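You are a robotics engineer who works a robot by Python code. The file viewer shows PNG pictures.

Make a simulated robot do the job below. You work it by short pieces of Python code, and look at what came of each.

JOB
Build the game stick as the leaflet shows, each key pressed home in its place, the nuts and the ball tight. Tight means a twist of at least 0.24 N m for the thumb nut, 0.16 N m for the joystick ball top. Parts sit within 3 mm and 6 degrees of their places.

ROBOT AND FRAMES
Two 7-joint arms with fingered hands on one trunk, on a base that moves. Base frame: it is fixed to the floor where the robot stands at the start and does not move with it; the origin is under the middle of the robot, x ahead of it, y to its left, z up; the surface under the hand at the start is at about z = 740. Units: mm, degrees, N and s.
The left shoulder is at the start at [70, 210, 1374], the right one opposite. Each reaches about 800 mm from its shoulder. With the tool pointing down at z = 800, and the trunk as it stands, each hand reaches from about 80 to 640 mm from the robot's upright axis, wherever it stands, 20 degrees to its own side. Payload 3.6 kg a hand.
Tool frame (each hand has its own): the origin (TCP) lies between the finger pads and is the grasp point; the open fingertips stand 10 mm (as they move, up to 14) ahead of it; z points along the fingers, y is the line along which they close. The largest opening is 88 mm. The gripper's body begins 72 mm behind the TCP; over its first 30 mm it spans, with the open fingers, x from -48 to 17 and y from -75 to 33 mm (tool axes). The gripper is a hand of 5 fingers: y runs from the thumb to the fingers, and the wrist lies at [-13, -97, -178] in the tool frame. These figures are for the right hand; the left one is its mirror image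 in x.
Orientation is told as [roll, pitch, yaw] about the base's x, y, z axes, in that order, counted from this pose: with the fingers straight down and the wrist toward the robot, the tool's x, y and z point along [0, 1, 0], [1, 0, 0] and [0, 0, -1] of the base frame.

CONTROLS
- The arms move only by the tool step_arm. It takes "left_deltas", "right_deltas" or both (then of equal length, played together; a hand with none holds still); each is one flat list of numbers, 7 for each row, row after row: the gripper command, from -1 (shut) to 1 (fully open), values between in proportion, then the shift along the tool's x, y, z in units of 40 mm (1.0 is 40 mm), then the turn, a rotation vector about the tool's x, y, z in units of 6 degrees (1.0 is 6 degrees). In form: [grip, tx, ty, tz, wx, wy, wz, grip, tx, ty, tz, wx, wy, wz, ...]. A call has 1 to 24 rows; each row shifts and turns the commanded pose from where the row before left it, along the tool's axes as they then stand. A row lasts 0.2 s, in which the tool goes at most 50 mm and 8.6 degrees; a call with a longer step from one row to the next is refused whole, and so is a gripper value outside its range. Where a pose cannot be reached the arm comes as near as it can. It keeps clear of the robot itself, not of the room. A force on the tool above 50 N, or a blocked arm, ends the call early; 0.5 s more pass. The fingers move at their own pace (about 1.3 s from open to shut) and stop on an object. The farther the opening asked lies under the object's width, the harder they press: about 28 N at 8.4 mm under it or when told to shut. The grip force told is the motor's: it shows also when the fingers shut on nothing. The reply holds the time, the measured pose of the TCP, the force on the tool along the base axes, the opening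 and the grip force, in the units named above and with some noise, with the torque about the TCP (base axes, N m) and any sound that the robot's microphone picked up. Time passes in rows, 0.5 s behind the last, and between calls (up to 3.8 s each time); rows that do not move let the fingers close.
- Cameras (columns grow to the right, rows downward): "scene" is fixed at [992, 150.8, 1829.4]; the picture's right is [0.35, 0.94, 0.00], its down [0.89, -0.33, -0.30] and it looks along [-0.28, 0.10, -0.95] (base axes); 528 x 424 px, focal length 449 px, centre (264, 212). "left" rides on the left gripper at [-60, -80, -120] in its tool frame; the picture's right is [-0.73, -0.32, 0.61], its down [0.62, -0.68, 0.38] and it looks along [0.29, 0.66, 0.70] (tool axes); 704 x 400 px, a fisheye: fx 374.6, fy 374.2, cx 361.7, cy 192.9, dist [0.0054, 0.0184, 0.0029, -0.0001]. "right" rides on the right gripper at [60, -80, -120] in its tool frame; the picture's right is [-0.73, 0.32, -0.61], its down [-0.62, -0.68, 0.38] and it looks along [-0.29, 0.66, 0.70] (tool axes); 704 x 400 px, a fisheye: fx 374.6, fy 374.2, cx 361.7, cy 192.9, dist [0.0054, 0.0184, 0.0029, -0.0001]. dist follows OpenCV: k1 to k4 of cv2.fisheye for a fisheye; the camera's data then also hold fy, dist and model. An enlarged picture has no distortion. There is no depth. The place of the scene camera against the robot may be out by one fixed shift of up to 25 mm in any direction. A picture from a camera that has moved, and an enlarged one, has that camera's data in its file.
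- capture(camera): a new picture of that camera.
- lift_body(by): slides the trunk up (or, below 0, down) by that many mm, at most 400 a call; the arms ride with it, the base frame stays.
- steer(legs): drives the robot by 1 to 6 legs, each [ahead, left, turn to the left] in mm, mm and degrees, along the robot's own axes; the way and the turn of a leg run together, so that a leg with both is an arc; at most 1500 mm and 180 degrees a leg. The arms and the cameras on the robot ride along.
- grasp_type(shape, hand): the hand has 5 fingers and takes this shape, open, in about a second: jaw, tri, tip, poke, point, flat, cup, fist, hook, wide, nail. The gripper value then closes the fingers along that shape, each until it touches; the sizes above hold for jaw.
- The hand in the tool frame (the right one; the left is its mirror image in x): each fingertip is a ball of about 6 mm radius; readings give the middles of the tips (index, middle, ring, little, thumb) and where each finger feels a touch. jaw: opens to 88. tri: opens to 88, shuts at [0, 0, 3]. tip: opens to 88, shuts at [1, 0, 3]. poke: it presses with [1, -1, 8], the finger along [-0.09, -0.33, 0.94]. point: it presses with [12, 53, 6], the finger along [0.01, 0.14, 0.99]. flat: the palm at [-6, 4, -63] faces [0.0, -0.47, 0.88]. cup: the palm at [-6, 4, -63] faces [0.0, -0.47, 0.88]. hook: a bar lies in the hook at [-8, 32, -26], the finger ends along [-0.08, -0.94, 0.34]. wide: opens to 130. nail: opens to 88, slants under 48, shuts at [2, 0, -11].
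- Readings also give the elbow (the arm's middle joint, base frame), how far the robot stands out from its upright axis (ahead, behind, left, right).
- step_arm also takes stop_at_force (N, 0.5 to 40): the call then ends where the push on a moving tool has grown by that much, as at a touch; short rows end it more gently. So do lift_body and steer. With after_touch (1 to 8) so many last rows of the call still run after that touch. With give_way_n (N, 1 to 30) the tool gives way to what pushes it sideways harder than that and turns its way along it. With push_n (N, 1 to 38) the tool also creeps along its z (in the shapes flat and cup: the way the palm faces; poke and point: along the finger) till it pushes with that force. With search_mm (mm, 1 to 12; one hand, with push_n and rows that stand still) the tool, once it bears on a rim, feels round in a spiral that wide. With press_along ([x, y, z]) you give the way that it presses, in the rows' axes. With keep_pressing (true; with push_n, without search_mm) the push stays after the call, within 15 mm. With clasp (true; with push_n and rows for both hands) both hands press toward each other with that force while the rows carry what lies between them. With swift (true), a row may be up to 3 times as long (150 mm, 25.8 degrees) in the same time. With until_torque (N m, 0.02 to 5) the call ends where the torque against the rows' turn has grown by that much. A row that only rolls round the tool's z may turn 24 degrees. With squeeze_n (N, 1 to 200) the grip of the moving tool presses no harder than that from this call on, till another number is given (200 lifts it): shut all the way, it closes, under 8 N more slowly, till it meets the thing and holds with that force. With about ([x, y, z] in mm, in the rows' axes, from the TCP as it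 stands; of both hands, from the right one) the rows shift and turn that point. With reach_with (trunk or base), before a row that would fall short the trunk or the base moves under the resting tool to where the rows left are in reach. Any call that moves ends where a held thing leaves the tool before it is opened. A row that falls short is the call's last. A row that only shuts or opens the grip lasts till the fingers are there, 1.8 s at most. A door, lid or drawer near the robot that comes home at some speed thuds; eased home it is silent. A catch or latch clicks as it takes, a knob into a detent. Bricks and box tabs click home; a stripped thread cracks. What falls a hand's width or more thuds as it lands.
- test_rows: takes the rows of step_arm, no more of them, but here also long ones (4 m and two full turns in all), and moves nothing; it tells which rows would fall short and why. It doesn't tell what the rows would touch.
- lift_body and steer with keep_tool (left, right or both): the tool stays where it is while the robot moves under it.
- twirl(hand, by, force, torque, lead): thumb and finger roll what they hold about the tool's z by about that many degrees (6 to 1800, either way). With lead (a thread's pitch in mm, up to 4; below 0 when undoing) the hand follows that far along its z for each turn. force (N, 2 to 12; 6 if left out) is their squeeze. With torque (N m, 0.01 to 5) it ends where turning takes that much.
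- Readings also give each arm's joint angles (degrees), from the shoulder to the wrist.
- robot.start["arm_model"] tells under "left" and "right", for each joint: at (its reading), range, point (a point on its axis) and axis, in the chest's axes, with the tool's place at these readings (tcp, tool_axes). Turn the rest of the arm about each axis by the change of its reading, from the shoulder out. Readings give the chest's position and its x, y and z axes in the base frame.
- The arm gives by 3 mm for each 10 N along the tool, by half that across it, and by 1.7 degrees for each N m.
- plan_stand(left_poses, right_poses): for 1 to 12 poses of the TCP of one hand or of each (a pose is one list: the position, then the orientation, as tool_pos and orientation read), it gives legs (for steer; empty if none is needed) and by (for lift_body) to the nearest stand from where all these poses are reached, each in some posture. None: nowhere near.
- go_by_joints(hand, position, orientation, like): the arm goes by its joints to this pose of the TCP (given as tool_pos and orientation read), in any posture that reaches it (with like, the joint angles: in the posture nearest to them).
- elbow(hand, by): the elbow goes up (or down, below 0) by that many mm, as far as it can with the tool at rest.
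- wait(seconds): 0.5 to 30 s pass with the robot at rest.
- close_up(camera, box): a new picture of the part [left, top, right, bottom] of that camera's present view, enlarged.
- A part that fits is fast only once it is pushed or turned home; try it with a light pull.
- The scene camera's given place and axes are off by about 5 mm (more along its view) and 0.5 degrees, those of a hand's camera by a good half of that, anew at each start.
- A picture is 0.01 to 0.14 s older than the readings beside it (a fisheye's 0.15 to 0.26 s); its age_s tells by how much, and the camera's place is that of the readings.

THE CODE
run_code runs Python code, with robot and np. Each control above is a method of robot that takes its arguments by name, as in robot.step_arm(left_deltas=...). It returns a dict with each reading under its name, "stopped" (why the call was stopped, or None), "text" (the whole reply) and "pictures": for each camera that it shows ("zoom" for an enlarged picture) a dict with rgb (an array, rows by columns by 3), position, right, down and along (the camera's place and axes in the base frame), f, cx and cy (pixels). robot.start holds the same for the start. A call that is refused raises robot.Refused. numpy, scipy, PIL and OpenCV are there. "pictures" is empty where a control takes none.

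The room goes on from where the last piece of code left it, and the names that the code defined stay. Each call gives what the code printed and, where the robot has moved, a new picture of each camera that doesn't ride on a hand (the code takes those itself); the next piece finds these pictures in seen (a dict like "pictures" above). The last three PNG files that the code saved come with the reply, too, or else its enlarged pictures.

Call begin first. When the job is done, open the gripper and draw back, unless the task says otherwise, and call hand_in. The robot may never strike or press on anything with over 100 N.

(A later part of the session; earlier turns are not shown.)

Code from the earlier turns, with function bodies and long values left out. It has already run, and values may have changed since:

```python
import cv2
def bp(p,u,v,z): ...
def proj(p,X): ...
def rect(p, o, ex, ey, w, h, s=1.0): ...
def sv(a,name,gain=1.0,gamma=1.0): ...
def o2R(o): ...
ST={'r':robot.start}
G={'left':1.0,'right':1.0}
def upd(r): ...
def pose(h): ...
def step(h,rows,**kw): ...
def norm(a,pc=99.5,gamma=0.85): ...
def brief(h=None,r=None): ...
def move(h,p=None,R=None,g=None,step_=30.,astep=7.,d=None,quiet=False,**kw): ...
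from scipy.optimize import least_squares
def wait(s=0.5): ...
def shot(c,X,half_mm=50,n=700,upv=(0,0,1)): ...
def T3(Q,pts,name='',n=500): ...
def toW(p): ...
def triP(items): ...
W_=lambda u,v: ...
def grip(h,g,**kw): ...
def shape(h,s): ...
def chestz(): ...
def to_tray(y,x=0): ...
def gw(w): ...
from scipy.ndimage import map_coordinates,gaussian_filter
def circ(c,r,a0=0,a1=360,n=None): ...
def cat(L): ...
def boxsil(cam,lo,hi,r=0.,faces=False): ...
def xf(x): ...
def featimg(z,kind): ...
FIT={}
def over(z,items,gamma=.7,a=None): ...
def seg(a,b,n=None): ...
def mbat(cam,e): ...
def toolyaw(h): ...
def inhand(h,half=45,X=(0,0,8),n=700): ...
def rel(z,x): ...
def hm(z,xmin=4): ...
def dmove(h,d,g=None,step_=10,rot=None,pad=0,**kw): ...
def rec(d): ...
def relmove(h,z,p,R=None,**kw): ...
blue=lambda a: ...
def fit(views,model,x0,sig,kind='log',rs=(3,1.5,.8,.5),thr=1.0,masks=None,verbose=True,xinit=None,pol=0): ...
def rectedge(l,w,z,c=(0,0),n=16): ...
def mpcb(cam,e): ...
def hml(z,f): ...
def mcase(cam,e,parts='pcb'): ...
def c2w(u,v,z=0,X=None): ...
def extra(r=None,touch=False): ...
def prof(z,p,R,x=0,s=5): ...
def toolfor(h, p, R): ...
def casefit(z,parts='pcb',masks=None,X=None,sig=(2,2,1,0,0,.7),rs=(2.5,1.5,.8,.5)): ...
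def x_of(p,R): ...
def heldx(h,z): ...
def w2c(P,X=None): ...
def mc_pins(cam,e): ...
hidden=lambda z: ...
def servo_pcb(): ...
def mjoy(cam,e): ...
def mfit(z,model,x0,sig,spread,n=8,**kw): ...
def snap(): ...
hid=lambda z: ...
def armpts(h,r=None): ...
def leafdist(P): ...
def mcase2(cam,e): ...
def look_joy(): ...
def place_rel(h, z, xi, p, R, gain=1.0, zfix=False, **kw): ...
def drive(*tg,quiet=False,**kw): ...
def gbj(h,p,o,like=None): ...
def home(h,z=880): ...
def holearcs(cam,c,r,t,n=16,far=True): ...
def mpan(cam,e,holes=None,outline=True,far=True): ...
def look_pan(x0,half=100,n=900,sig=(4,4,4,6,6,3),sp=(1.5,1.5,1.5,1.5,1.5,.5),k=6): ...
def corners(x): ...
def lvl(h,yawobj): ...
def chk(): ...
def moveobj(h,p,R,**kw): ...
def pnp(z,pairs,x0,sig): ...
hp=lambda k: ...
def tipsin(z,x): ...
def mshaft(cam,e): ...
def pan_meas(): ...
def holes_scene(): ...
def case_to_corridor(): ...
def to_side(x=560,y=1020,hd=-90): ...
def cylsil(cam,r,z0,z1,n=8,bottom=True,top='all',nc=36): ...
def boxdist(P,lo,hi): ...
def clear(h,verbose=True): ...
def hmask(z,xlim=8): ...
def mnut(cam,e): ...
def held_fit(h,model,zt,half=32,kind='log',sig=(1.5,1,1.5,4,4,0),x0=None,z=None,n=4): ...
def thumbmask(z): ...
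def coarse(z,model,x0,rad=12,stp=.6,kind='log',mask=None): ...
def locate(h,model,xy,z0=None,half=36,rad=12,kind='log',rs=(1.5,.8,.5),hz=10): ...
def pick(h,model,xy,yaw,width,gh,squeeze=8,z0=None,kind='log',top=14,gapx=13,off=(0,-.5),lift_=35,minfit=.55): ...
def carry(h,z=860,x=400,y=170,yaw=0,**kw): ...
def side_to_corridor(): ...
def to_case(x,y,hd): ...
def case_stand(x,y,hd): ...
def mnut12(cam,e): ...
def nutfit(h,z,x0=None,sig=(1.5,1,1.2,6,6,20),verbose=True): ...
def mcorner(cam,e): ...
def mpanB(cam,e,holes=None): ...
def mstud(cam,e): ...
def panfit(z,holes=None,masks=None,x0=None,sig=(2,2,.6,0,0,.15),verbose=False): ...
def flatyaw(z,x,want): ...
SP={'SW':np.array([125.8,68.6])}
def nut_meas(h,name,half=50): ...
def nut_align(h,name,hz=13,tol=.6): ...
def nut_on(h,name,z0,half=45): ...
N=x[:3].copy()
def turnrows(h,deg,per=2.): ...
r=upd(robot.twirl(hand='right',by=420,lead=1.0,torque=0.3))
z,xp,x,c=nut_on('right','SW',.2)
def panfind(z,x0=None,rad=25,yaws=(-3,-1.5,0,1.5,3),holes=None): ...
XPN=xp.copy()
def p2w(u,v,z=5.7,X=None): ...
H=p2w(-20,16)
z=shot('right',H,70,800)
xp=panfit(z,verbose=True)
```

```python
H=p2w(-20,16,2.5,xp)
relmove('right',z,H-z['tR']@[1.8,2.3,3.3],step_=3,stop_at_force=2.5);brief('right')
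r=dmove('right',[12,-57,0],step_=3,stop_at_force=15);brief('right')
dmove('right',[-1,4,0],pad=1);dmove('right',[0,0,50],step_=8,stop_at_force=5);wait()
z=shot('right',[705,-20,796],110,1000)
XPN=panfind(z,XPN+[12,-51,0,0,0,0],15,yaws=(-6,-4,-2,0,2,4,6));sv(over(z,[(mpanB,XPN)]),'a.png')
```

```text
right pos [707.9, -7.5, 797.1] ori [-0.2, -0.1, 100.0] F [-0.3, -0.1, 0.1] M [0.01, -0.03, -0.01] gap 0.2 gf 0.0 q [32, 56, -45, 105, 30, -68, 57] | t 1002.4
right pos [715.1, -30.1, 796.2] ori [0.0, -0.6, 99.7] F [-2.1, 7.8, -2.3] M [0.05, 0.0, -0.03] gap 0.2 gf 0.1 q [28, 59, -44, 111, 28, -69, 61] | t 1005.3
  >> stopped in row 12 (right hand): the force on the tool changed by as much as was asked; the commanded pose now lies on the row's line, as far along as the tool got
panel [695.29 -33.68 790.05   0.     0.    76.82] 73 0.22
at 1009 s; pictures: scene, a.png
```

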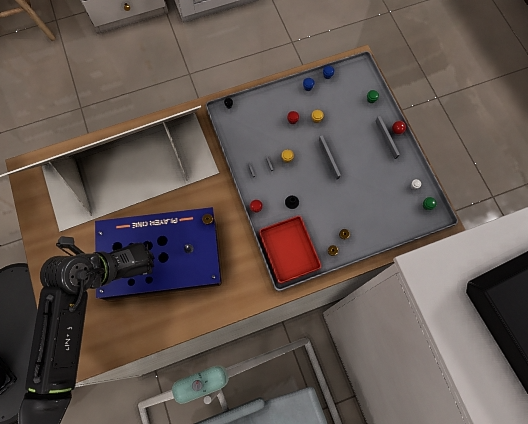

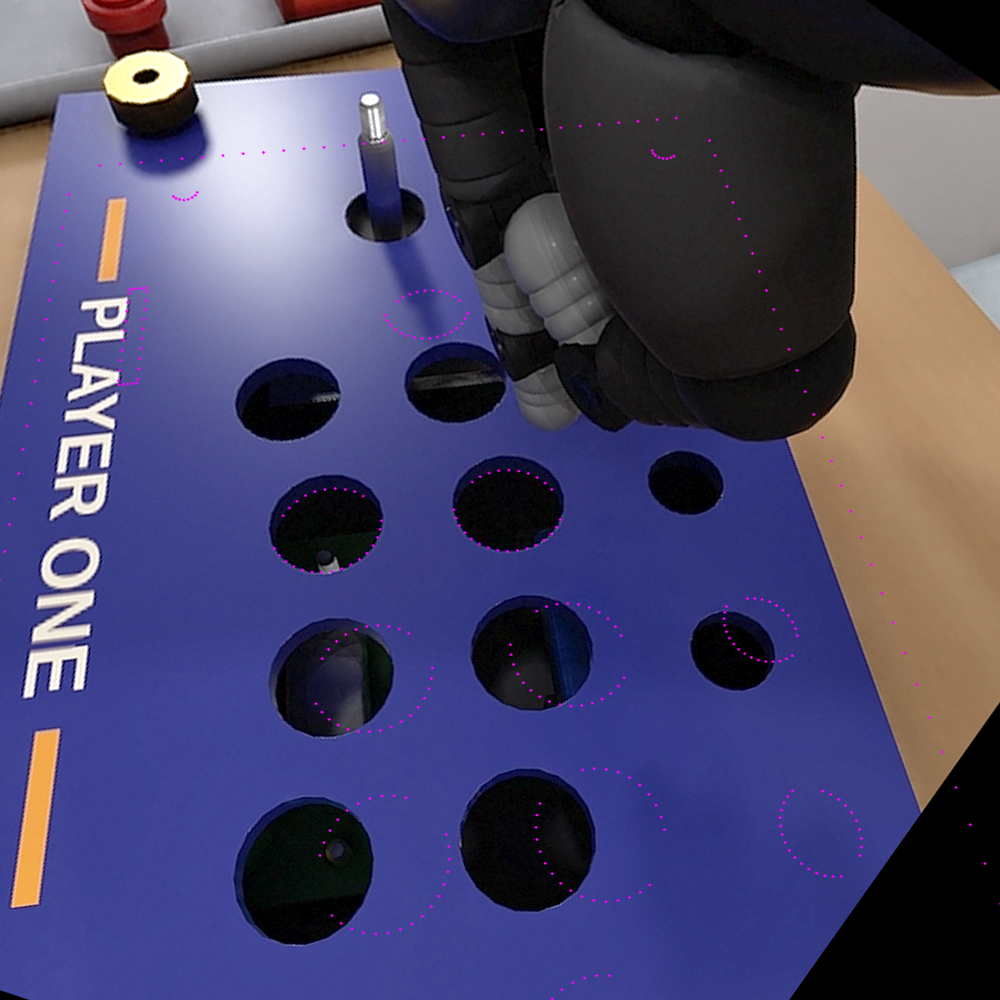

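```python
XPN=panfind(z,np.array([697,2,790.2,0,0,77.]),12,yaws=(-3,-1.5,0,1.5,3));pp,Rp=xf(XPN)
for u,v in[(35,729),(59,729),(37,906),(11,908)]:print(Rp.T@(bp(z,u,v,XPN[2]+5.7)-pp))
shape('right','tip');grip('right',gw(36))
def nut_on(h,name,z0,half=45,need=.6):
    global XPN
    wait();z=shot(h,xf(XPN)[0]+xf(XPN)[1]@np.r_[SP[name],12],half,900)
    xp=panfit(z,[]);pin=FIT['inl'];pp,Rp=xf(xp);best=None
    for dz in(0,-1.5,1.5):
      for yw in(0,10,20):
        x0=np.r_[pp+Rp@np.r_[SP[name],5.7+z0],0,0,yw];xs=x0.copy();xs[2]+=dz
        x=fit(z,mnut12,x0,(.3,.3,4,2,2,20),rs=(1.5,.8,.4),masks=[thumbmask(z)],xinit=xs,verbose=False)
        if best is None or FIT['n']>best[0]:best=(FIT['n'],x,FIT['inl'])
    x=best[1];c=Rp.T@(x[:3]-pp)-np.r_[SP[name],5.7];print('nut on stud',c,'tilt',x[3:5],'yaw',round(x[5]%30,1),'inl',round(best[2],2),round(pin,2),'panel',xp[[0,1,5]],'tcp-nut',z['tR'].T@(x[:3]-z['tp']))
    if best[2]<need:sv(over(z,[(mnut12,x),(mpanB,xp)],gamma=.6),'a.png');raise RuntimeError('poor fit')
    return z,xp,x,c
N=pp+Rp@np.r_[SP['SW'],6]
move('right',[N[0]-10,N[1]-30,865],[0,0,112],quiet=True);move('right',[N[0],N[1],828],[0,0,112],step_=12,quiet=True)
z,xp,x,c=nut_on('right','SW',.8)
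relmove('right',z,x[:3]+z['tR']@[0,.6,0]+[0,0,12.5],step_=3,stop_at_force=2.5);brief('right')
z,xp,x,c=nut_on('right','SW',.8)
r=upd(robot.twirl(hand='right',by=420,lead=1.0,torque=0.3));brief('right');G['right']=gw(r['right_finger_gap'])
z,xp,x,c=nut_on('right','SW',.2);sv(over(z,[(mnut12,x)],gamma=.6)[100:800,100:800],'a.png')
```

```text
panel [695.53   2.43 789.71   0.     0.    76.97] 332 0.88
[-58.43  80.46   5.7 ]
[-59.03  75.91   5.7 ]
[-90.24  75.86   5.7 ]
[-89.98  80.28   5.7 ]
nut on stud [-0.06  0.03  1.22] tilt [ 0.88 -0.49] yaw 10.5 inl 0.79 0.65 panel [695.95   3.76  76.96] tcp-nut [ 1.17 -0.84 30.9 ]
right pos [655.6, 139.7, 810.6] ori [-0.1, 0.2, 112.1] F [-0.2, 0.5, 0.6] M [-0.01, 0.01, -0.01] gap 36.1 gf 0.2 q [55, 33, -44, 55, 44, -55, 15] | t 1018.1
nut on stud [-0.07  0.1   1.17] tilt [-0.47  0.07] yaw 19.8 inl 0.83 0.85 panel [695.99   3.4   76.95] tcp-nut [-1.49  0.55 13.49]
right pos [660.7, 132.2, 806.7] ori [0.0, -0.4, 61.6] F [-0.1, 0.1, -0.8] M [-0.03, -0.01, 0.0] gap 32.5 gf 0.1 q [52, 17, -28, 51, 0, -79, 63] | t 1088.4
  >> fingers rolled: 407.0
  >> strokes: 9
nut on stud [-0.17  0.02  1.42] tilt [ 1.02 -0.47] yaw 12.7 inl 0.81 0.78 panel [695.5    3.23  76.99] tcp-nut [7.1  5.46 9.64]
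at 1089 s; pictures: scene, a.png
```

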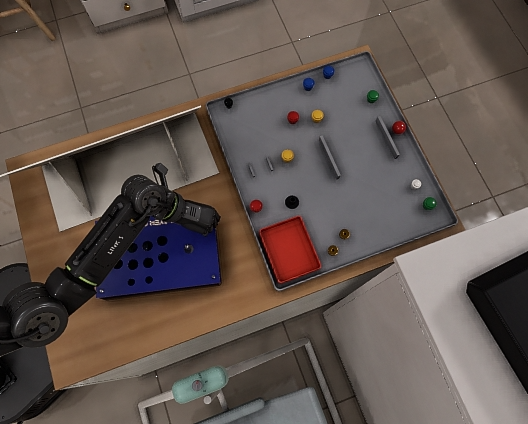

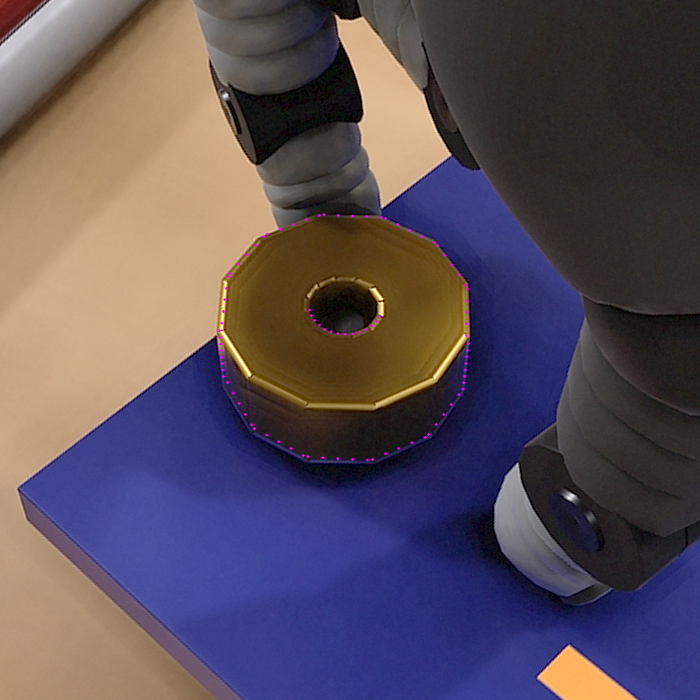

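```python
BARS=[(59.1,90.2,-75.8,-80.3),(-90.2,-59.0,-75.8,-80.3)]
def nutyaw(z,x):
    # 12-fold phase of the outline in the top plane
    c=np.array([x[0],x[1],x[2]+11.75]);th=np.radians(np.arange(0,360,1.));rr=np.arange(10.5,13.6,.05)
    P=c+np.stack([np.cos(th)[:,None]*rr,np.sin(th)[:,None]*rr,0*th[:,None]*rr],-1);q=proj(z,P)
    f=featimg(z,'log');pr=np.stack([map_coordinates(f[...,k],[q[...,1],q[...,0]],order=1) for k in range(3)],-1)
    g=np.linalg.norm(np.gradient(pr,axis=1),axis=-1);vis=~thumbmask(z)(P[:,30]);g=g/(g.max(1,keepdims=True)+1e-6)
    best=[]
    for yw in np.arange(0,30,.5):
        b=0
        for R in(11.9,12.1,12.3):
          for dx in(-.3,0,.3):
            for dy in(-.3,0,.3):
                r=R*np.cos(np.radians(15))/np.cos(np.radians((np.degrees(th)-yw)%30-15))+dx*np.cos(th)+dy*np.sin(th)
                s=g[np.arange(360),np.clip(((r-10.5)/.05).round().astype(int),0,len(rr)-1)][vis].mean();b=max(b,s)
        best.append(b)
    best=np.array(best);return best.argmax()*.5,round(best.max()-best.min(),2)
def meanM(h,n=4):
    M=[];F=[]
    for i in range(n):
        r=wait(.5);M.append(r[h+'_moment']);F.append(r[h+'_mean force'])
    return np.mean(M,0),np.mean(F,0)
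print(nutyaw(z,x))
dmove('right',[0,0,20],step_=5);grip('right',gw(36))
move('right',[x[0],x[1],828],[0,0,120],step_=12,quiet=True)
z,xp,x,c=nut_on('right','SW',1.3);y0=nutyaw(z,x);print(y0)
yw=120+((y0[0]+15-120+15)%30-15);Rt=o2R([0,0,yw])
relmove('right',z,x[:3]+Rt@[0,.6,0]+[0,0,10.3],Rt,step_=3,stop_at_force=2.5);brief('right')
z,xp,x,c=nut_on('right','SW',1.3);print(nutyaw(z,x))
grip('right',-1,squeeze_n=16);wait();brief('right');print(ST['r']['right_fingertips'][0],ST['r']['right_fingertips'][4],ST['r']['right_touch'])
for k in range(8):
    r=step('right',turnrows('right',4)+[[-1,0,0,0,0,0,0]]*1,until_torque=.3);M,F=meanM('right',2);r=ST['r']
    print(r['right_orientation'][2],M,F,r['right_finger_gap'],r['right_gripper_force'],r['right_fingertips'][0],r['right_fingertips'][4],r.get('heard'))
    if M[2]>.3 or r['right_finger_gap']<12:break
z,xp,x,c=nut_on('right','SW',1.3,need=0);print(nutyaw(z,x));sv(norm(z['rgb'],gamma=.6)[100:800,100:800],'a.png')
```

```text
(np.float64(16.0), np.float32(0.14))
nut on stud [-0.06  0.19  0.81] tilt [ 0.19 -1.23] yaw 15.5 inl 0.85 0.62 panel [696.25   3.48  76.95] tcp-nut [ 0.49 -2.16 32.82]
(np.float64(14.5), np.float32(0.16))
right pos [656.4, 141.4, 804.7] ori [0.0, 0.1, 119.2] F [0.3, 0.0, 0.1] M [0.01, -0.03, 0.0] gap 35.7 gf 0.0 q [56, 34, -46, 52, 52, -52, 4] | t 1096.0
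nut on stud [-0.13  0.22  1.11] tilt [ 0.28 -0.87] yaw 13.3 inl 0.84 0.85 panel [694.93   3.24  76.96] tcp-nut [ 0.06 -0.4   8.71]
(np.float64(15.0), np.float32(0.18))
right pos [656.2, 141.0, 804.6] ori [0.0, 0.2, 119.2] F [1.0, -1.5, 0.8] M [-0.03, 0.0, 0.01] gap 18.9 gf 15.5 q [56, 34, -46, 52, 52, -52, 4] | t 1098.3
[0.1, 14.3, 2.2] [-0.6, -16.7, 1.8] [[0.3, 11.7, 1.9], None, None, None, [-0.5, -12.3, 2.4]]
115.4 [0.   0.01 0.02] [ 1.21 -1.52  0.1 ] 18.9 15.7 [0.1, 14.3, 2.2] [-0.3, -15.2, 1.6] None
111.8 [-0.    0.01  0.11] [-1.14 -0.58  0.07] 18.8 15.6 [0.1, 14.3, 2.2] [-0.3, -15.2, 1.6] None
107.7 [ 0.   -0.01  0.12] [-0.58  0.15 -0.12] 17.7 16.5 [-0.6, 14.3, 3.3] [0.2, -14.1, 1.1] None
103.5 [-0.03  0.01  0.13] [ 1.03 -2.58  0.33] 17.2 16.2 [0.0, 13.5, 2.6] [-1.4, -14.6, 2.2] None
99.3 [0.01 0.01 0.03] [-5.23  9.29  0.2 ] 7.7 16.2 [1.4, 7.4, 1.5] [6.9, 9.4, -5.1] None
nut on stud [-0.09 -0.1   1.56] tilt [0.49 0.99] yaw 1.6 inl 0.68 0.75 panel [699.7    2.05  76.91] tcp-nut [-4.37 -5.94 10.05]
(np.float64(12.0), np.float32(0.09))
at 1109 s; pictures: scene, a.png
```

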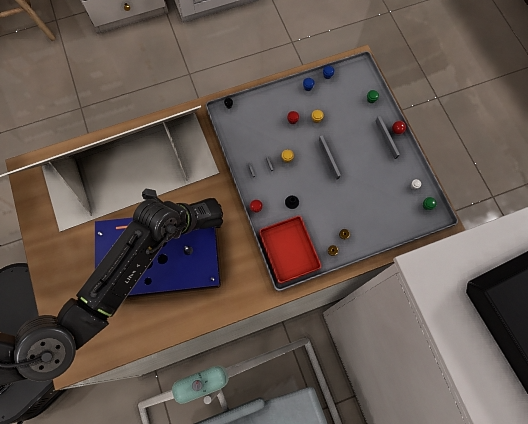

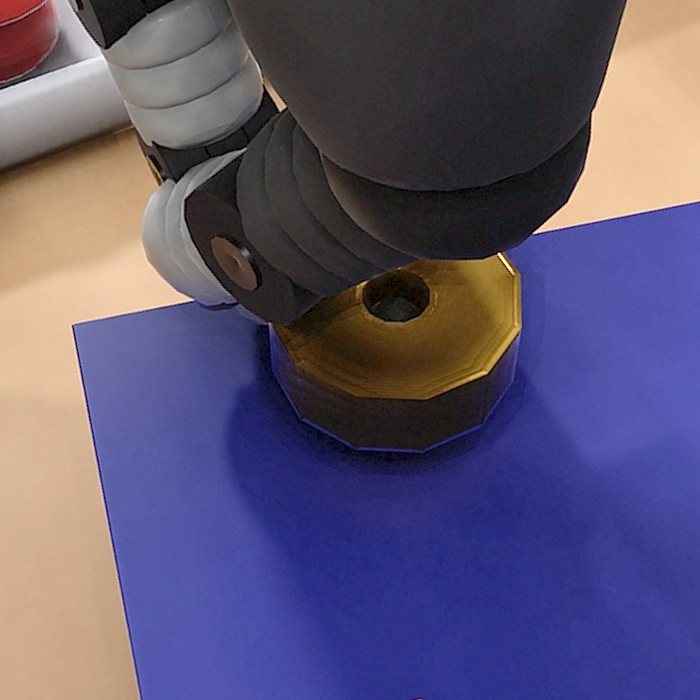

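```python
for u,v in[(500,255),(521,280),(520,330),(485,375),(425,397),(358,397)]:
    X=bp(z,u+100,v+100,x[2]+11.7)-x[:3];print(np.hypot(*X[:2]).round(1),(np.degrees(np.arctan2(X[1],X[0]))%30).round(1),end=' | ')
grip('right',-1,squeeze_n=2)
r=dmove('right',[0,0,22],step_=2,stop_at_force=8);brief('right')
grip('right',gw(36));wait()
z=shot('right',[690,90,796],100,1000);XPN=panfind(z,XPN,8,yaws=(-1,0,1))
z,xp,x,c=nut_on('right','SW',1.3,need=0,half=30);print(nutyaw(z,x));sv(over(z,[(mnut12,x)],gamma=.6)[150:750,150:750],'a.png')
```

```text
11.9 26.7 | 12.8 10.0 | 12.9 12.2 | 12.9 13.4 | 12.5 15.1 | 12.6 16.6 | right pos [656.2, 139.7, 820.1] ori [0.1, -0.1, 99.3] F [-0.2, 0.5, 0.4] M [-0.01, -0.01, -0.01] gap 0.0 gf 2.5 q [56, 33, -47, 58, 35, -60, 34] | t 1111.8
  >> stopped in row 9 (right hand): the held thing left the tool; the commanded pose is now the measured one
panel [699.03  -0.77 790.46   0.     0.    76.19] 101 0.89
nut on stud [-0.02 -0.13  2.67] tilt [0.14 0.69] yaw 26.3 inl 0.52 0.53 panel [696.49  -0.34  76.22] tcp-nut [-2.89 -2.78 21.35]
(np.float64(12.0), np.float32(0.05))
at 1114 s; pictures: scene, a.png
```

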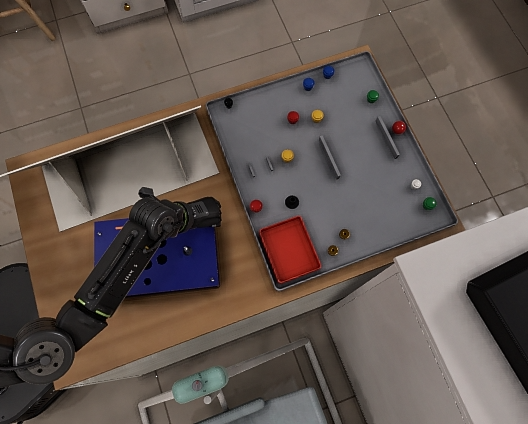

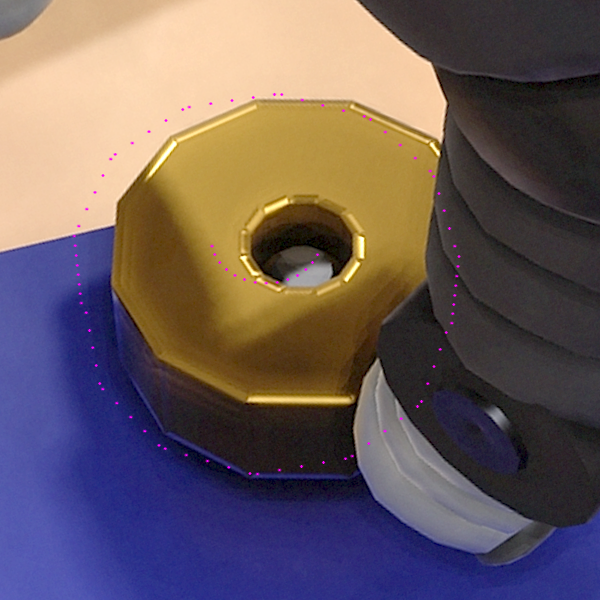

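```python
V=np.array([bp(z,u+150,v+150,809) for u,v in[(440,144),(353,101),(257,100),(172,134),(117,201),(113,285),(158,360),(248,402),(352,402)]])
d=np.diff(V,axis=0);print(((np.degrees(np.arctan2(d[:,1],d[:,0]))-105)%30).round(1),np.linalg.norm(d,axis=1))
def nutyaw(z,x):
    # dominant edge direction mod 30 around the top outline
    s=12;a=rect(z,[x[0]+16,x[1]+16,x[2]+11.7],[0,-1,0],[-1,0,0],32,32,s).astype(np.float32)
    a=cv2.GaussianBlur(np.log(a+12),(0,0),2.0);gx=np.gradient(a,axis=1);gy=np.gradient(a,axis=0)
    k=(gx**2+gy**2).argmax(-1)[...,None];gx=np.take_along_axis(gx,k,-1)[...,0];gy=np.take_along_axis(gy,k,-1)[...,0]
    U,W=np.meshgrid(np.arange(a.shape[1])/s,np.arange(a.shape[0])/s);X=16-W;Y=16-U;rr=np.hypot(X,Y)
    ang=np.arctan2(-gx,-gy);rad=np.abs(np.cos(ang-np.arctan2(Y,X)))
    P=np.stack([x[0]+X,x[1]+Y,0*X+x[2]+11.7],-1).reshape(-1,3)
    m=(rr>10.3)&(rr<13.6)&(rad>.93)&~thumbmask(z)(P).reshape(rr.shape);w=np.minimum(np.hypot(gx,gy),.08)**2*m
    c=(w*np.exp(12j*ang)).sum()/w.sum();return round((np.degrees(np.angle(c))/12-15)%30,1),round(abs(c),2)
Xn=V.mean(0);cx=least_squares(lambda c:np.hypot(*(V[:,:2]-c).T)-12.1,V.mean(0)[:2]).x;print(cx,p2w(125.8,-68.6))
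print(nutyaw(z,np.r_[cx,797.3]))
```

```text
[11.8 13.9 12.2 13.2 14.9 12.7 15.8 14.7] [6.82 6.46 6.35 6.57 6.73 6.51 6.45 6.41]
[662.14 137.74] [662.44 137.77 796.16]
(np.float32(13.7), np.float32(0.62))
at 1114 s; pictures: none, as the robot has not moved
```

```python
def nutfind(h,name,half=42):
    # fresh panel pose from a wide view is expected in XPN; here the nut itself is the target
    wait();c=xf(XPN)[0]+xf(XPN)[1]@np.r_[SP[name],7.0];z=shot(h,c+[0,0,6],half,800)
    x0=coarse(z,mnut,np.r_[c,0,0,0],6,.4);yw,q=nutyaw(z,x0)
    x=fit(z,mnut12,np.r_[x0[:5],yw],(1.5,1.5,.3,0,0,2),rs=(1.2,.7,.4),masks=[thumbmask(z)],verbose=False);inl=FIT['inl'];yw,q=nutyaw(z,x)
    print('nut',x[:3],'yaw',yw,q,'inl',round(inl,2),'in tool',z['tR'].T@(x[:3]-z['tp']))
    if inl<.5:sv(over(z,[(mnut12,x)],gamma=.6),'a.png');raise RuntimeError('poor fit')
    return z,x,yw
def centre(h,name,yaw,zt=10.3,off=(0,-.6)):
    z,x,yw=nutfind(h,name);Rt=o2R([0,0,yaw]);o=-Rt@np.r_[off,0]
    relmove(h,z,np.r_[(x[:3]+o)[:2],z['tp'][2]],Rt,step_=8,pad=1)
    for it in range(4):
        z,x,yw=nutfind(h,name);d=x[:3]+o+[0,0,zt]-z['tp']
        if np.hypot(*d[:2])<.8 and abs(d[2])<1:break
        if d[2]<-6 and np.hypot(*d[:2])>2.5:d[2]=0
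        dmove(h,d*(1 if np.linalg.norm(d)>2 else .9),step_=3,stop_at_force=2.5,pad=1)
    return z,x,yw
dmove('right',[0,0,8]);shape('right','tri');grip('right',gw(38))
z,x,yw=centre('right','SW',118,off=(0,0))
grip('right',-1,squeeze_n=200);wait(1);brief('right');print(ST['r']['right_fingertips'],ST['r']['right_touch'])
def state(h):
    M,F=meanM(h,2);r=ST['r'];print(r[h+'_orientation'][2],'M',M,'F',F,'gap',r[h+'_finger_gap'],r[h+'_gripper_force'],np.array(r[h+'_fingertips'])[[0,1,4]].tolist(),r.get('heard') or '');return M,F
M,F=state('right')
for k in range(5):
    r=step('right',turnrows('right',3,1.5)+[[-1,0,0,0,0,0,0]],until_torque=.3);extra();M,F=state('right')
    if M[2]>.29 or ST['r']['right_finger_gap']<9 or np.hypot(*F[:2])>6:break
z=inhand('right',35,n=600);sv(norm(z['rgb'],gamma=.6),'a.png')
```

```text
nut [662.18 137.31 797.53] yaw 13.9 0.67 inl 0.94 in tool [-4.63 -3.62 30.53]
nut [662.03 136.55 797.52] yaw 13.7 0.68 inl 0.85 in tool [-0.1  -1.05 29.95]
nut [661.84 136.98 797.48] yaw 14.1 0.56 inl 0.8 in tool [-0.02 -0.14  9.25]
nut [661.87 136.98 797.48] yaw 14.1 0.57 inl 0.8 in tool [-0.05 -0.17  9.31]
right pos [658.0, 134.5, 807.3] ori [0.0, 0.1, 118.5] F [-5.5, -1.1, -0.7] M [-0.03, 0.07, 0.2] gap 15.4 gf 28.1 q [55, 35, -45, 55, 50, -54, 6] | t 1125.4
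[[1.9, 12.5, 3.7], [-14.8, 13.3, 1.1], [-21.2, -5.5, -54.1], [-30.2, -6.0, -59.3], [-1.7, -15.2, 1.9]] [[1.4, 10.9, 3.8], [-12.4, 9.5, 2.4], None, None, [-1.7, -11.1, 2.1]]
118.0 M [ 0.01  0.   -0.01] F [-2.1  -0.24 -0.31] gap 13.5 28.0 [[6.3, 12.5, 3.7], [-11.7, 13.3, 2.0], [-0.7, -14.5, 2.9]] 
115.0 M [0.03 0.01 0.09] F [-1.7  -2.67  0.08] gap 14.0 27.8 [[8.5, 12.3, 2.3], [-11.3, 13.9, 2.2], [-0.7, -14.5, 2.9]] 
112.1 M [0.01 0.03 0.01] F [ 1.6  -0.11 -0.17] gap 12.6 27.4 [[9.3, 11.6, 2.5], [-8.5, 14.8, 2.9], [-0.7, -14.5, 2.9]] 
109.2 M [0.06 0.01 0.17] F [-0.11  0.5  -2.79] gap 12.7 27.6 [[9.5, 11.2, 3.1], [-6.6, 13.9, 2.5], [0.2, -15.4, 1.5]] 
106.4 M [0.04 0.04 0.07] F [-4.04 11.7   0.21] gap 0.6 28.1 [[8.0, 6.8, 5.2], [-8.8, 8.4, 4.0], [11.0, 3.5, -2.5]]
at 1135 s; pictures: scene, a.png
```

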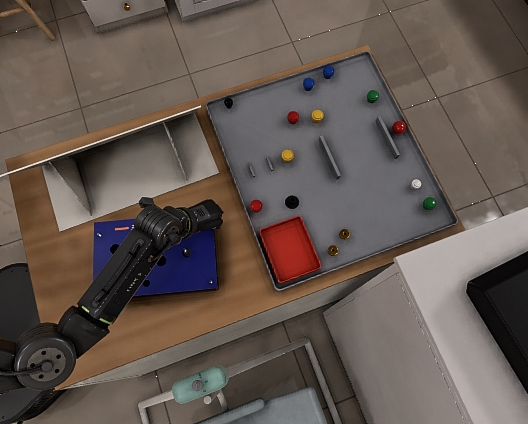

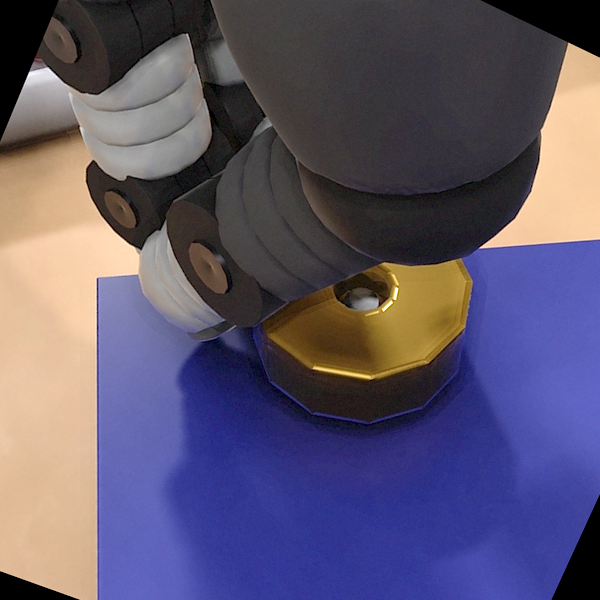

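```python
def liftoff(h):
    grip(h,-1,squeeze_n=2)
    for k in range(3):
        z0=pose(h)[0][2]
        if z0>826:break
        dmove(h,[0,0,828-z0],step_=2,stop_at_force=10)
    grip(h,gw(36))
def refind(h,X=None,half=100):
    global XPN
    wait();z=shot(h,p2w(90,-35) if X is None else X,half,1000);XPN=panfind(z,XPN,12,yaws=(-2,-1,0,1,2));return z
liftoff('right');shape('right','tip');grip('right',gw(36));refind('right')
z,x,yw=centre('right','SW',118,off=(0,-.6))
grip('right',-1,squeeze_n=200);brief('right');print(ST['r']['right_fingertips'][0],ST['r']['right_fingertips'][4]);M,F=state('right')
r=step('right',turnrows('right',12,3),until_torque=.2);brief('right');M,F=state('right')
```

```text
panel [701.41  -3.74 789.93   0.     0.    75.49] 105 0.86
nut [666.24 134.91 796.98] yaw 13.1 0.66 inl 0.84 in tool [-3.22 -4.51 30.31]
nut [667.34 135.52 796.94] yaw 13.2 0.73 inl 0.84 in tool [-0.59  0.56 30.65]
nut [666.74 135.18 796.97] yaw 13.0 0.54 inl 0.88 in tool [-0.26 -1.61 10.17]
nut [666.25 135.32 796.97] yaw 12.6 0.51 inl 0.72 in tool [-0.67 -0.88 10.48]
right pos [665.9, 133.9, 807.2] ori [-0.1, 0.0, 118.0] F [-0.1, 0.8, -0.8] M [0.03, -0.01, 0.03] gap 14.3 gf 27.4 q [54, 35, -44, 56, 50, -54, 6] | t 1151.6
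[-0.3, 14.6, 2.8] [-0.2, -16.1, 1.9]
118.0 M [0.01 0.01 0.01] F [-0.51 -0.15  0.13] gap 14.3 28.3 [[-0.3, 14.6, 2.8], [-6.4, -1.9, -49.3], [-0.2, -16.1, 1.9]] 
right pos [665.8, 133.5, 807.1] ori [0.0, -0.4, 106.3] F [-4.1, 1.4, -0.1] M [-0.01, 0.05, 0.15] gap 14.4 gf 28.1 q [52, 35, -44, 60, 39, -57, 25] | t 1154.0
106.4 M [0.   0.01 0.16] F [-4.59  0.68 -0.16] gap 14.7 27.7 [[1.4, 14.9, 2.6], [-6.4, -1.9, -49.3], [-1.6, -15.1, 2.1]]
at 1155 s; pictures: scene, 1118_zoom.png, 1122_zoom.png, 1126_zoom.png
```

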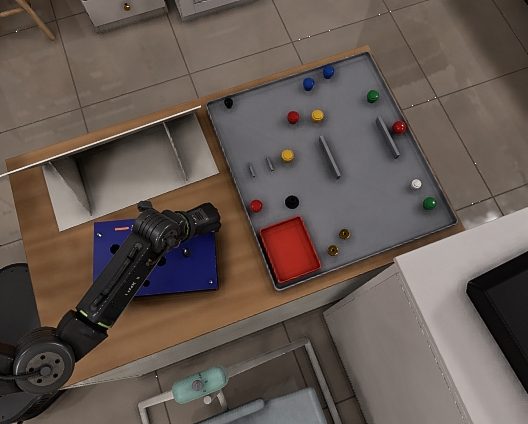

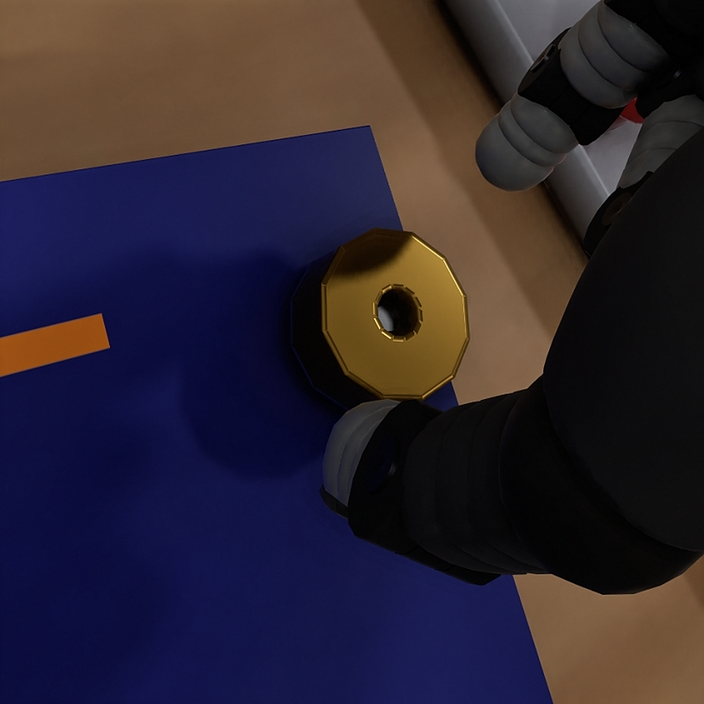

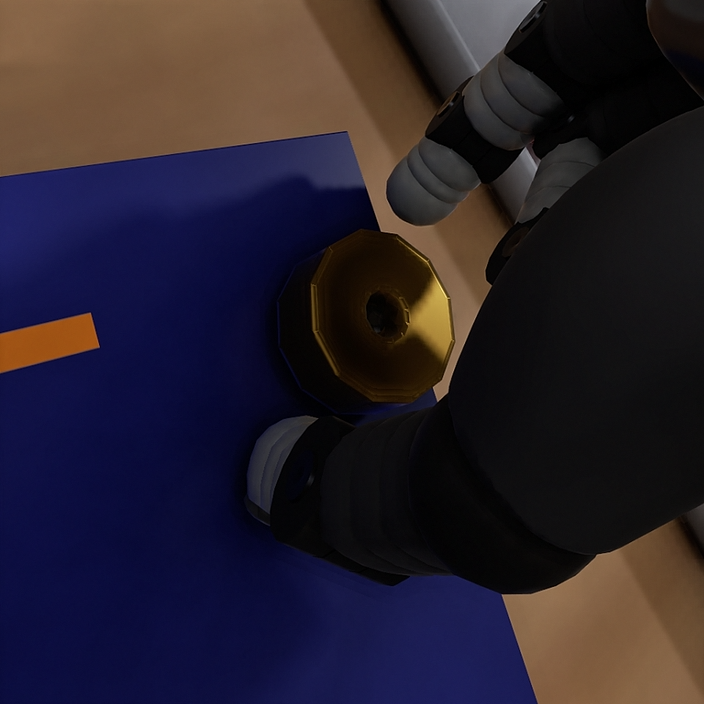

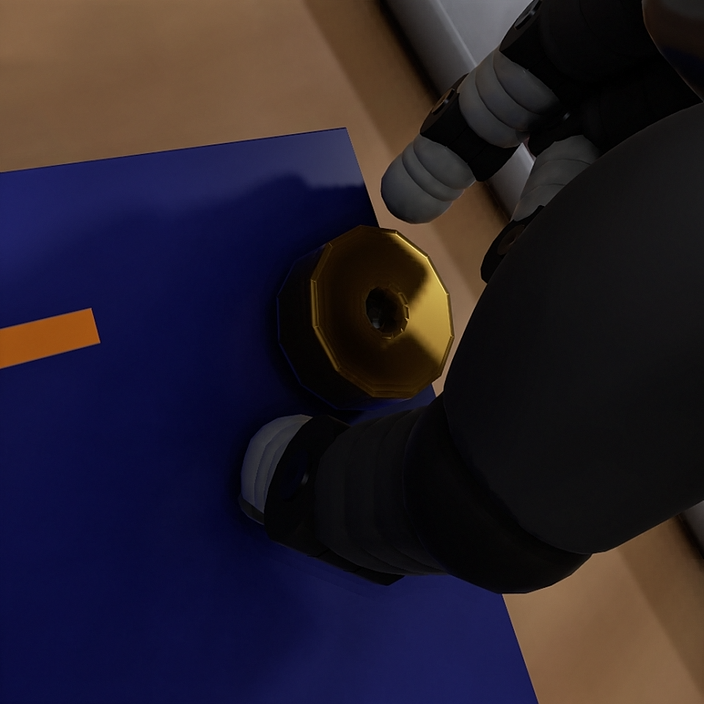

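```python
import inspect
r=wait(1.0);print(r['text'])
z=shot('right',pose('right')[0],45,800);sv(z['rgb'],'a.png')
```

```text
t: 1156.0
left_tool_pos: [329.6, -340.7, 823.4]
left_orientation: [0.0, -0.1, 115.1]
left_contact_force: [0.5, -0.5, -0.7]
left_mean force: [0.13, -0.05, 0.28]
left_moment: [0.02, -0.02, -0.01]
left_finger_gap: 37.0
left_gripper_force: 0.1
left_shape: tip
left_fingertips: [[0.2, 24.9, 4.3], [6.2, -3.0, -39.5], [20.7, -6.1, -45.3], [29.7, -7.2, -52.0], [0.2, -26.9, 2.9]]
left_joint angles: [87.1, 56.4, -119.4, 139.4, 24.7, -73.9, 100.1]
left_elbow: [132.9, -581.0, 1108.2]
right_tool_pos: [666.7, 134.0, 807.1]
right_orientation: [0.0, -0.3, 106.5]
right_contact_force: [-4.2, 0.9, -0.1]
right_mean force: [-3.99, 0.72, 0.08]
right_moment: [0.01, 0.04, 0.23]
right_finger_gap: 14.6
right_gripper_force: 27.7
right_shape: tip
right_fingertips: [[1.4, 14.9, 2.6], [-6.4, -1.9, -49.3], [-21.4, -3.7, -54.7], [-31.0, -4.2, -58.6], [-0.2, -15.0, 1.9]]
right_touch: [[0.6, 12.6, 3.0], -, -, -, [-0.5, -11.4, 2.2]]
right_joint angles: [52.9, 35.6, -44.3, 60.5, 39.2, -57.4, 24.7]
right_elbow: [866.4, -204.0, 991.7]
trunk travel left (down, up): [-668.0, 272.0]
robot x, y, heading: [652.4, -625.6, 115.0]
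stands out: [720.0, 267.0, 523.0, 447.0]
chest position: [649.7, -624.2, 1132.2]
chest axes: [[-0.4241, 0.9056, -0.0033], [-0.9056, -0.4241, -0.0005], [-0.0018, 0.0028, 1.0]]
stops so far: 4
at 1156 s; pictures: scene, a.png
```

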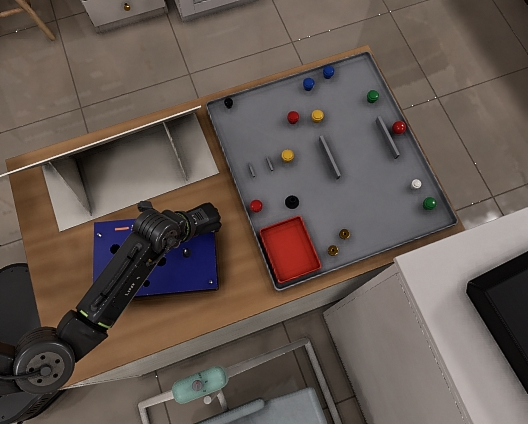

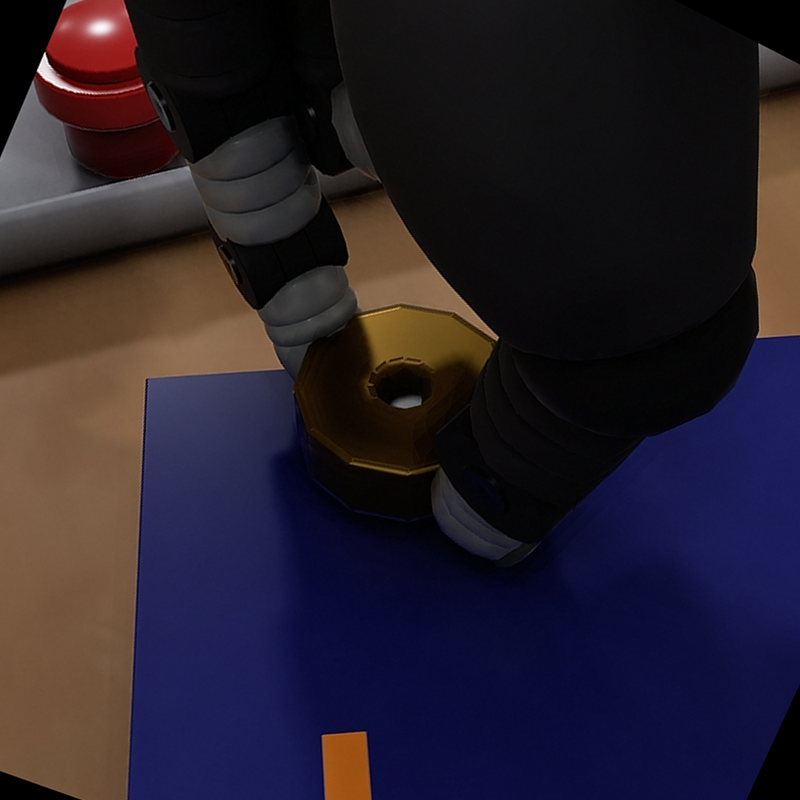

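```python
h='right'
M,F=meanM(h,6);print(M,F)
for k in range(3):
    step(h,turnrows(h,2.5,1.25))
    M,F=meanM(h,4);r=ST['r'];print(r[h+'_orientation'][2],'M',M,'F',F,'gap',r[h+'_finger_gap'],np.array(r[h+'_fingertips'])[[0,4]].tolist(),r.get(h+'_touch'),r.get('heard'))
    if np.hypot(*F[:2])>8 or M[2]>.27:break
z=shot('right',pose('right')[0],45,800);sv(z['rgb'],'a.png')
```

```text
[-0.01  0.01  0.13] [-3.06  1.79  0.1 ]
105.9 M [-0.   -0.   -0.01] F [-0.2   0.84  0.01] gap 4.2 [[4.3, -4.9, -1.6], [12.3, 12.9, -6.2]] None None
103.5 M [-0.01 -0.02  0.  ] F [-0.35  1.12  0.47] gap 5.2 [[4.3, -4.9, -1.6], [12.3, 12.9, -6.2]] None None
100.8 M [0.01 0.01 0.02] F [-0.1   0.21  0.1 ] gap 5.2 [[4.3, -4.9, -1.6], [12.3, 12.9, -6.2]] None None
at 1168 s; pictures: scene, a.png
```

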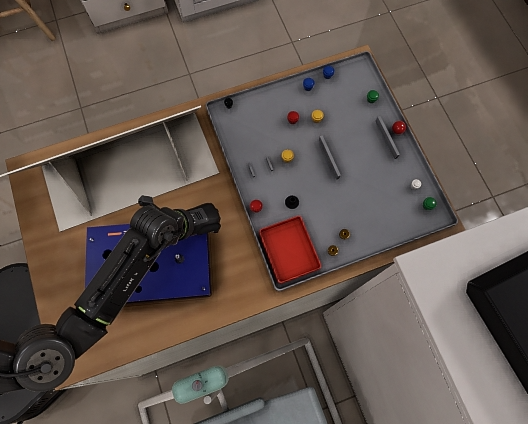

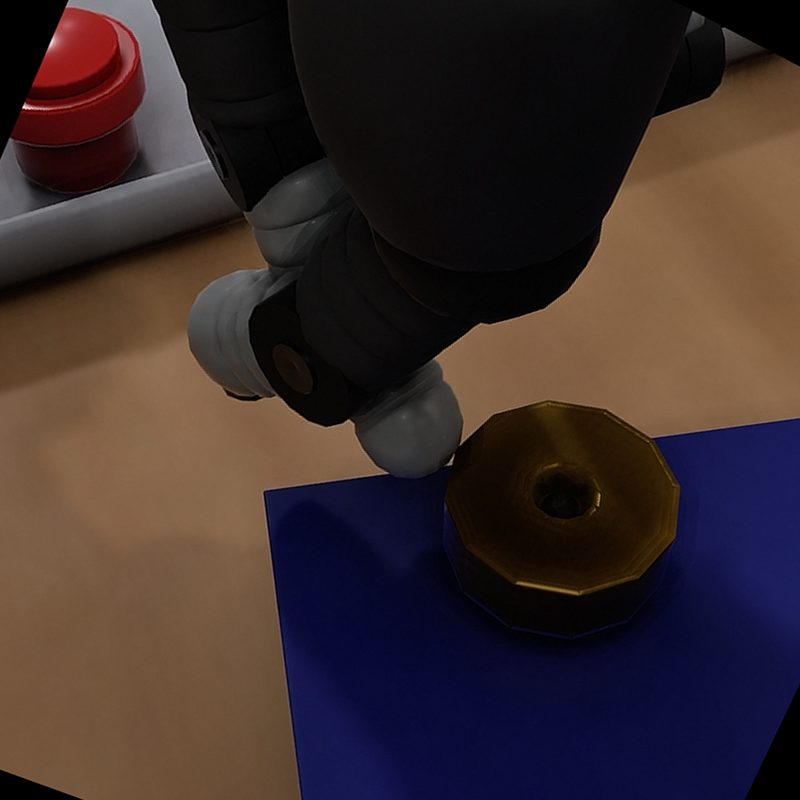

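```python
liftoff('right');brief('right')
dmove('right',[0,0,15],step_=8)
z=refind('right',half=110);print(XPN,FIT['inl'])
sv(over(z,[(mpanB,XPN)],gamma=.6),'a.png')
```

```text
right pos [667.4, 135.2, 827.9] ori [0.1, -0.3, 100.8] F [-0.7, -0.3, 0.4] M [-0.02, 0.0, -0.04] gap 34.9 gf 0.0 q [53, 35, -43, 63, 35, -62, 31] | t 1172.8
panel [710.33 -15.94 789.99   0.     0.    74.82] 47 0.41
[710.33 -15.94 789.99   0.     0.    74.82] 0.40350877192982454
at 1174 s; pictures: scene, a.png
```

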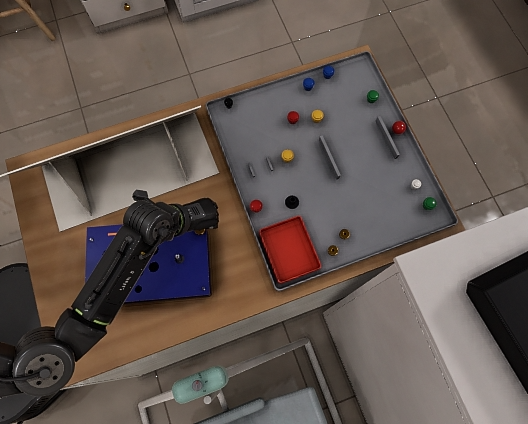

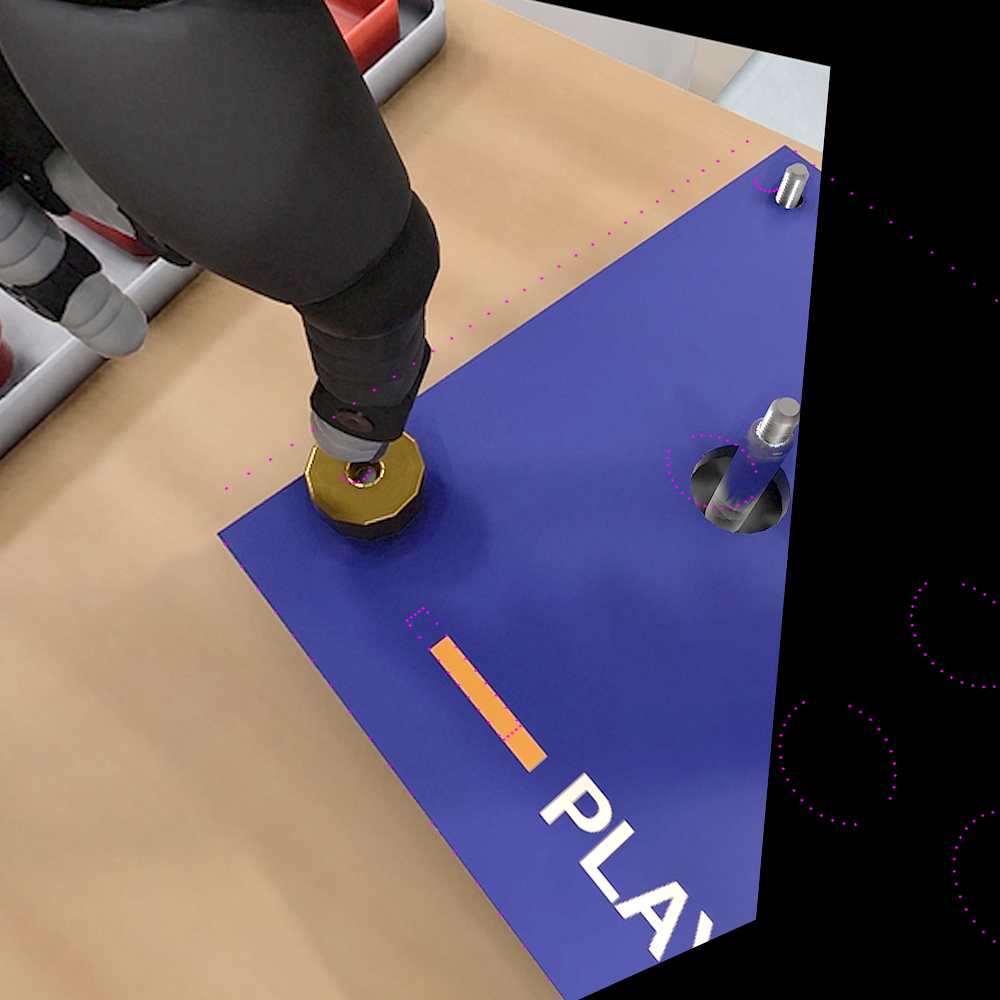

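```python
XPN[:2]+=-10*np.array([np.cos(np.radians(75)),np.sin(np.radians(75))])
XPN=panfind(z,XPN,8,yaws=(-2,-1,0,1,2));print(XPN,FIT['inl'],'from start',XPN[:2]-[699.6,.9])
sv(over(z,[(mpanB,XPN)],gamma=.6),'a.png')
print(robot.start.keys())
```

```text
panel [708.42 -23.36 789.87   0.     0.    74.89] 96 0.85
[708.42 -23.36 789.87   0.     0.    74.89] 0.8495575221238938 from start [  8.82 -24.26]
dict_keys(['stopped', 'text', 't', 'left_tool_pos', 'left_orientation', 'left_contact_force', 'left_moment', 'left_finger_gap', 'left_gripper_force', 'left_shape', 'left_fingertips', 'left_joint angles', 'left_elbow', 'right_tool_pos', 'right_orientation', 'right_contact_force', 'right_moment', 'right_finger_gap', 'right_gripper_force', 'right_shape', 'right_fingertips', 'right_joint angles', 'right_elbow', 'trunk travel left (down, up)', 'robot x, y, heading', 'stands out', 'chest position', 'chest axes', 'pictures', 'arm_model'])
at 1174 s; pictures: a.png
```

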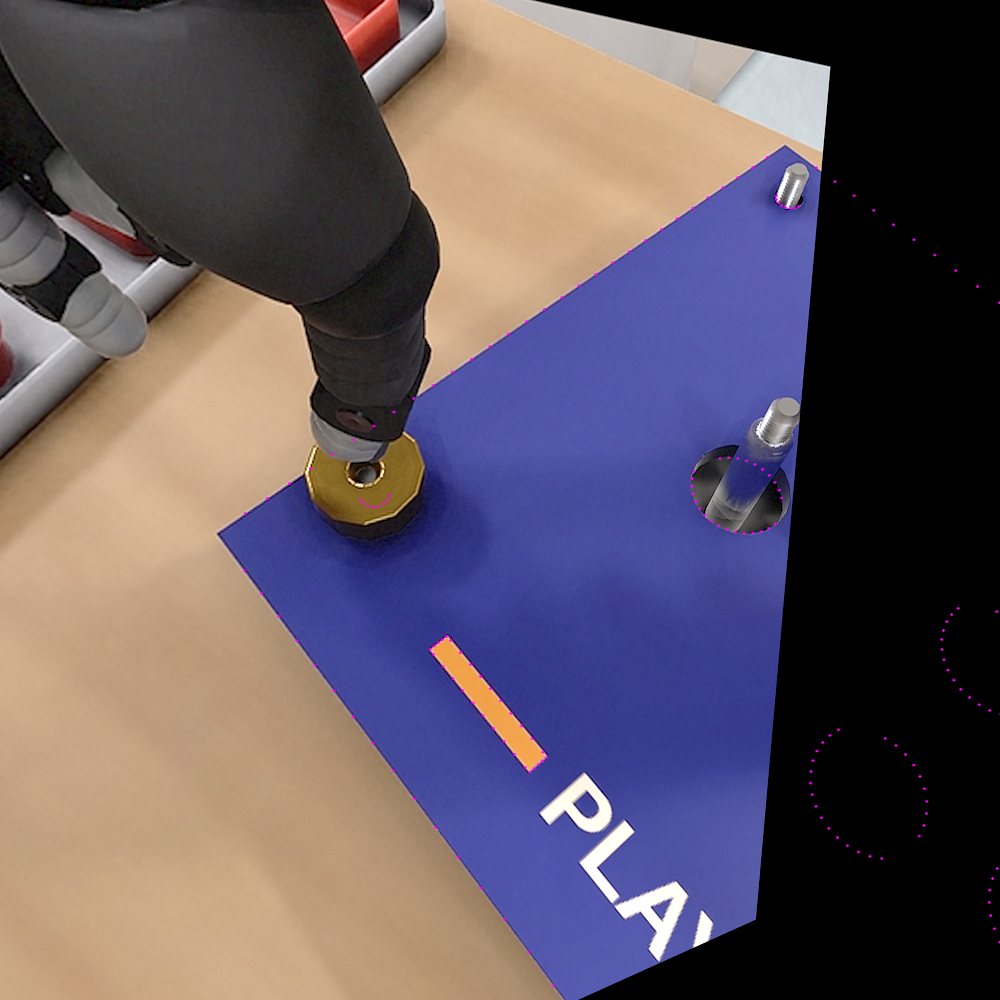

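```python
h='right'
z,x,yw=nutfind(h,'SW');XN=x.copy()
print('nut yaw rel panel',(yw-XPN[5])%30, 'before',(13-75.5)%30)
grip(h,gw(3),squeeze_n=6);print(ST['r'][h+'_fingertips'])
relmove(h,z,x[:3]+[0,0,12+9+6],o2R([0,0,115]),step_=8,pad=1)
dmove(h,[0,0,-10],step_=2,stop_at_force=2);brief(h);extra(touch=True)
z=shot(h,pose(h)[0],45,800);sv(z['rgb'],'a.png')
```

```text
nut [674.58 115.16 796.87] yaw 8.6 0.64 inl 0.81 in tool [ -5.3  -19.87  46.69]
nut yaw rel panel 23.71237829851043 before 27.5
[[0.6, 6.6, 3.2], [-6.6, -3.1, -39.5], [-21.2, -5.8, -45.9], [-30.8, -7.0, -51.6], [-0.4, -9.1, 2.0]]
right pos [675.6, 116.2, 818.8] ori [-0.1, -0.3, 114.8] F [0.0, -0.8, 0.6] M [0.02, 0.0, -0.02] gap 3.3 gf 0.1 q [50, 40, -42, 67, 45, -58, 15] | t 1179.3
  >> stopped in row 5 (right hand): the force on the tool changed by as much as was asked; the commanded pose now lies on the row's line, as far along as the tool got
  >> right_touch: [[3.1, 9.0, 10.0], -, -, -, -]
  >> stopped in row 5 (right hand): the force on the tool changed by as much as was asked; the commanded pose now lies on the row's line, as far along as the tool got
at 1179 s; pictures: scene, a.png
```

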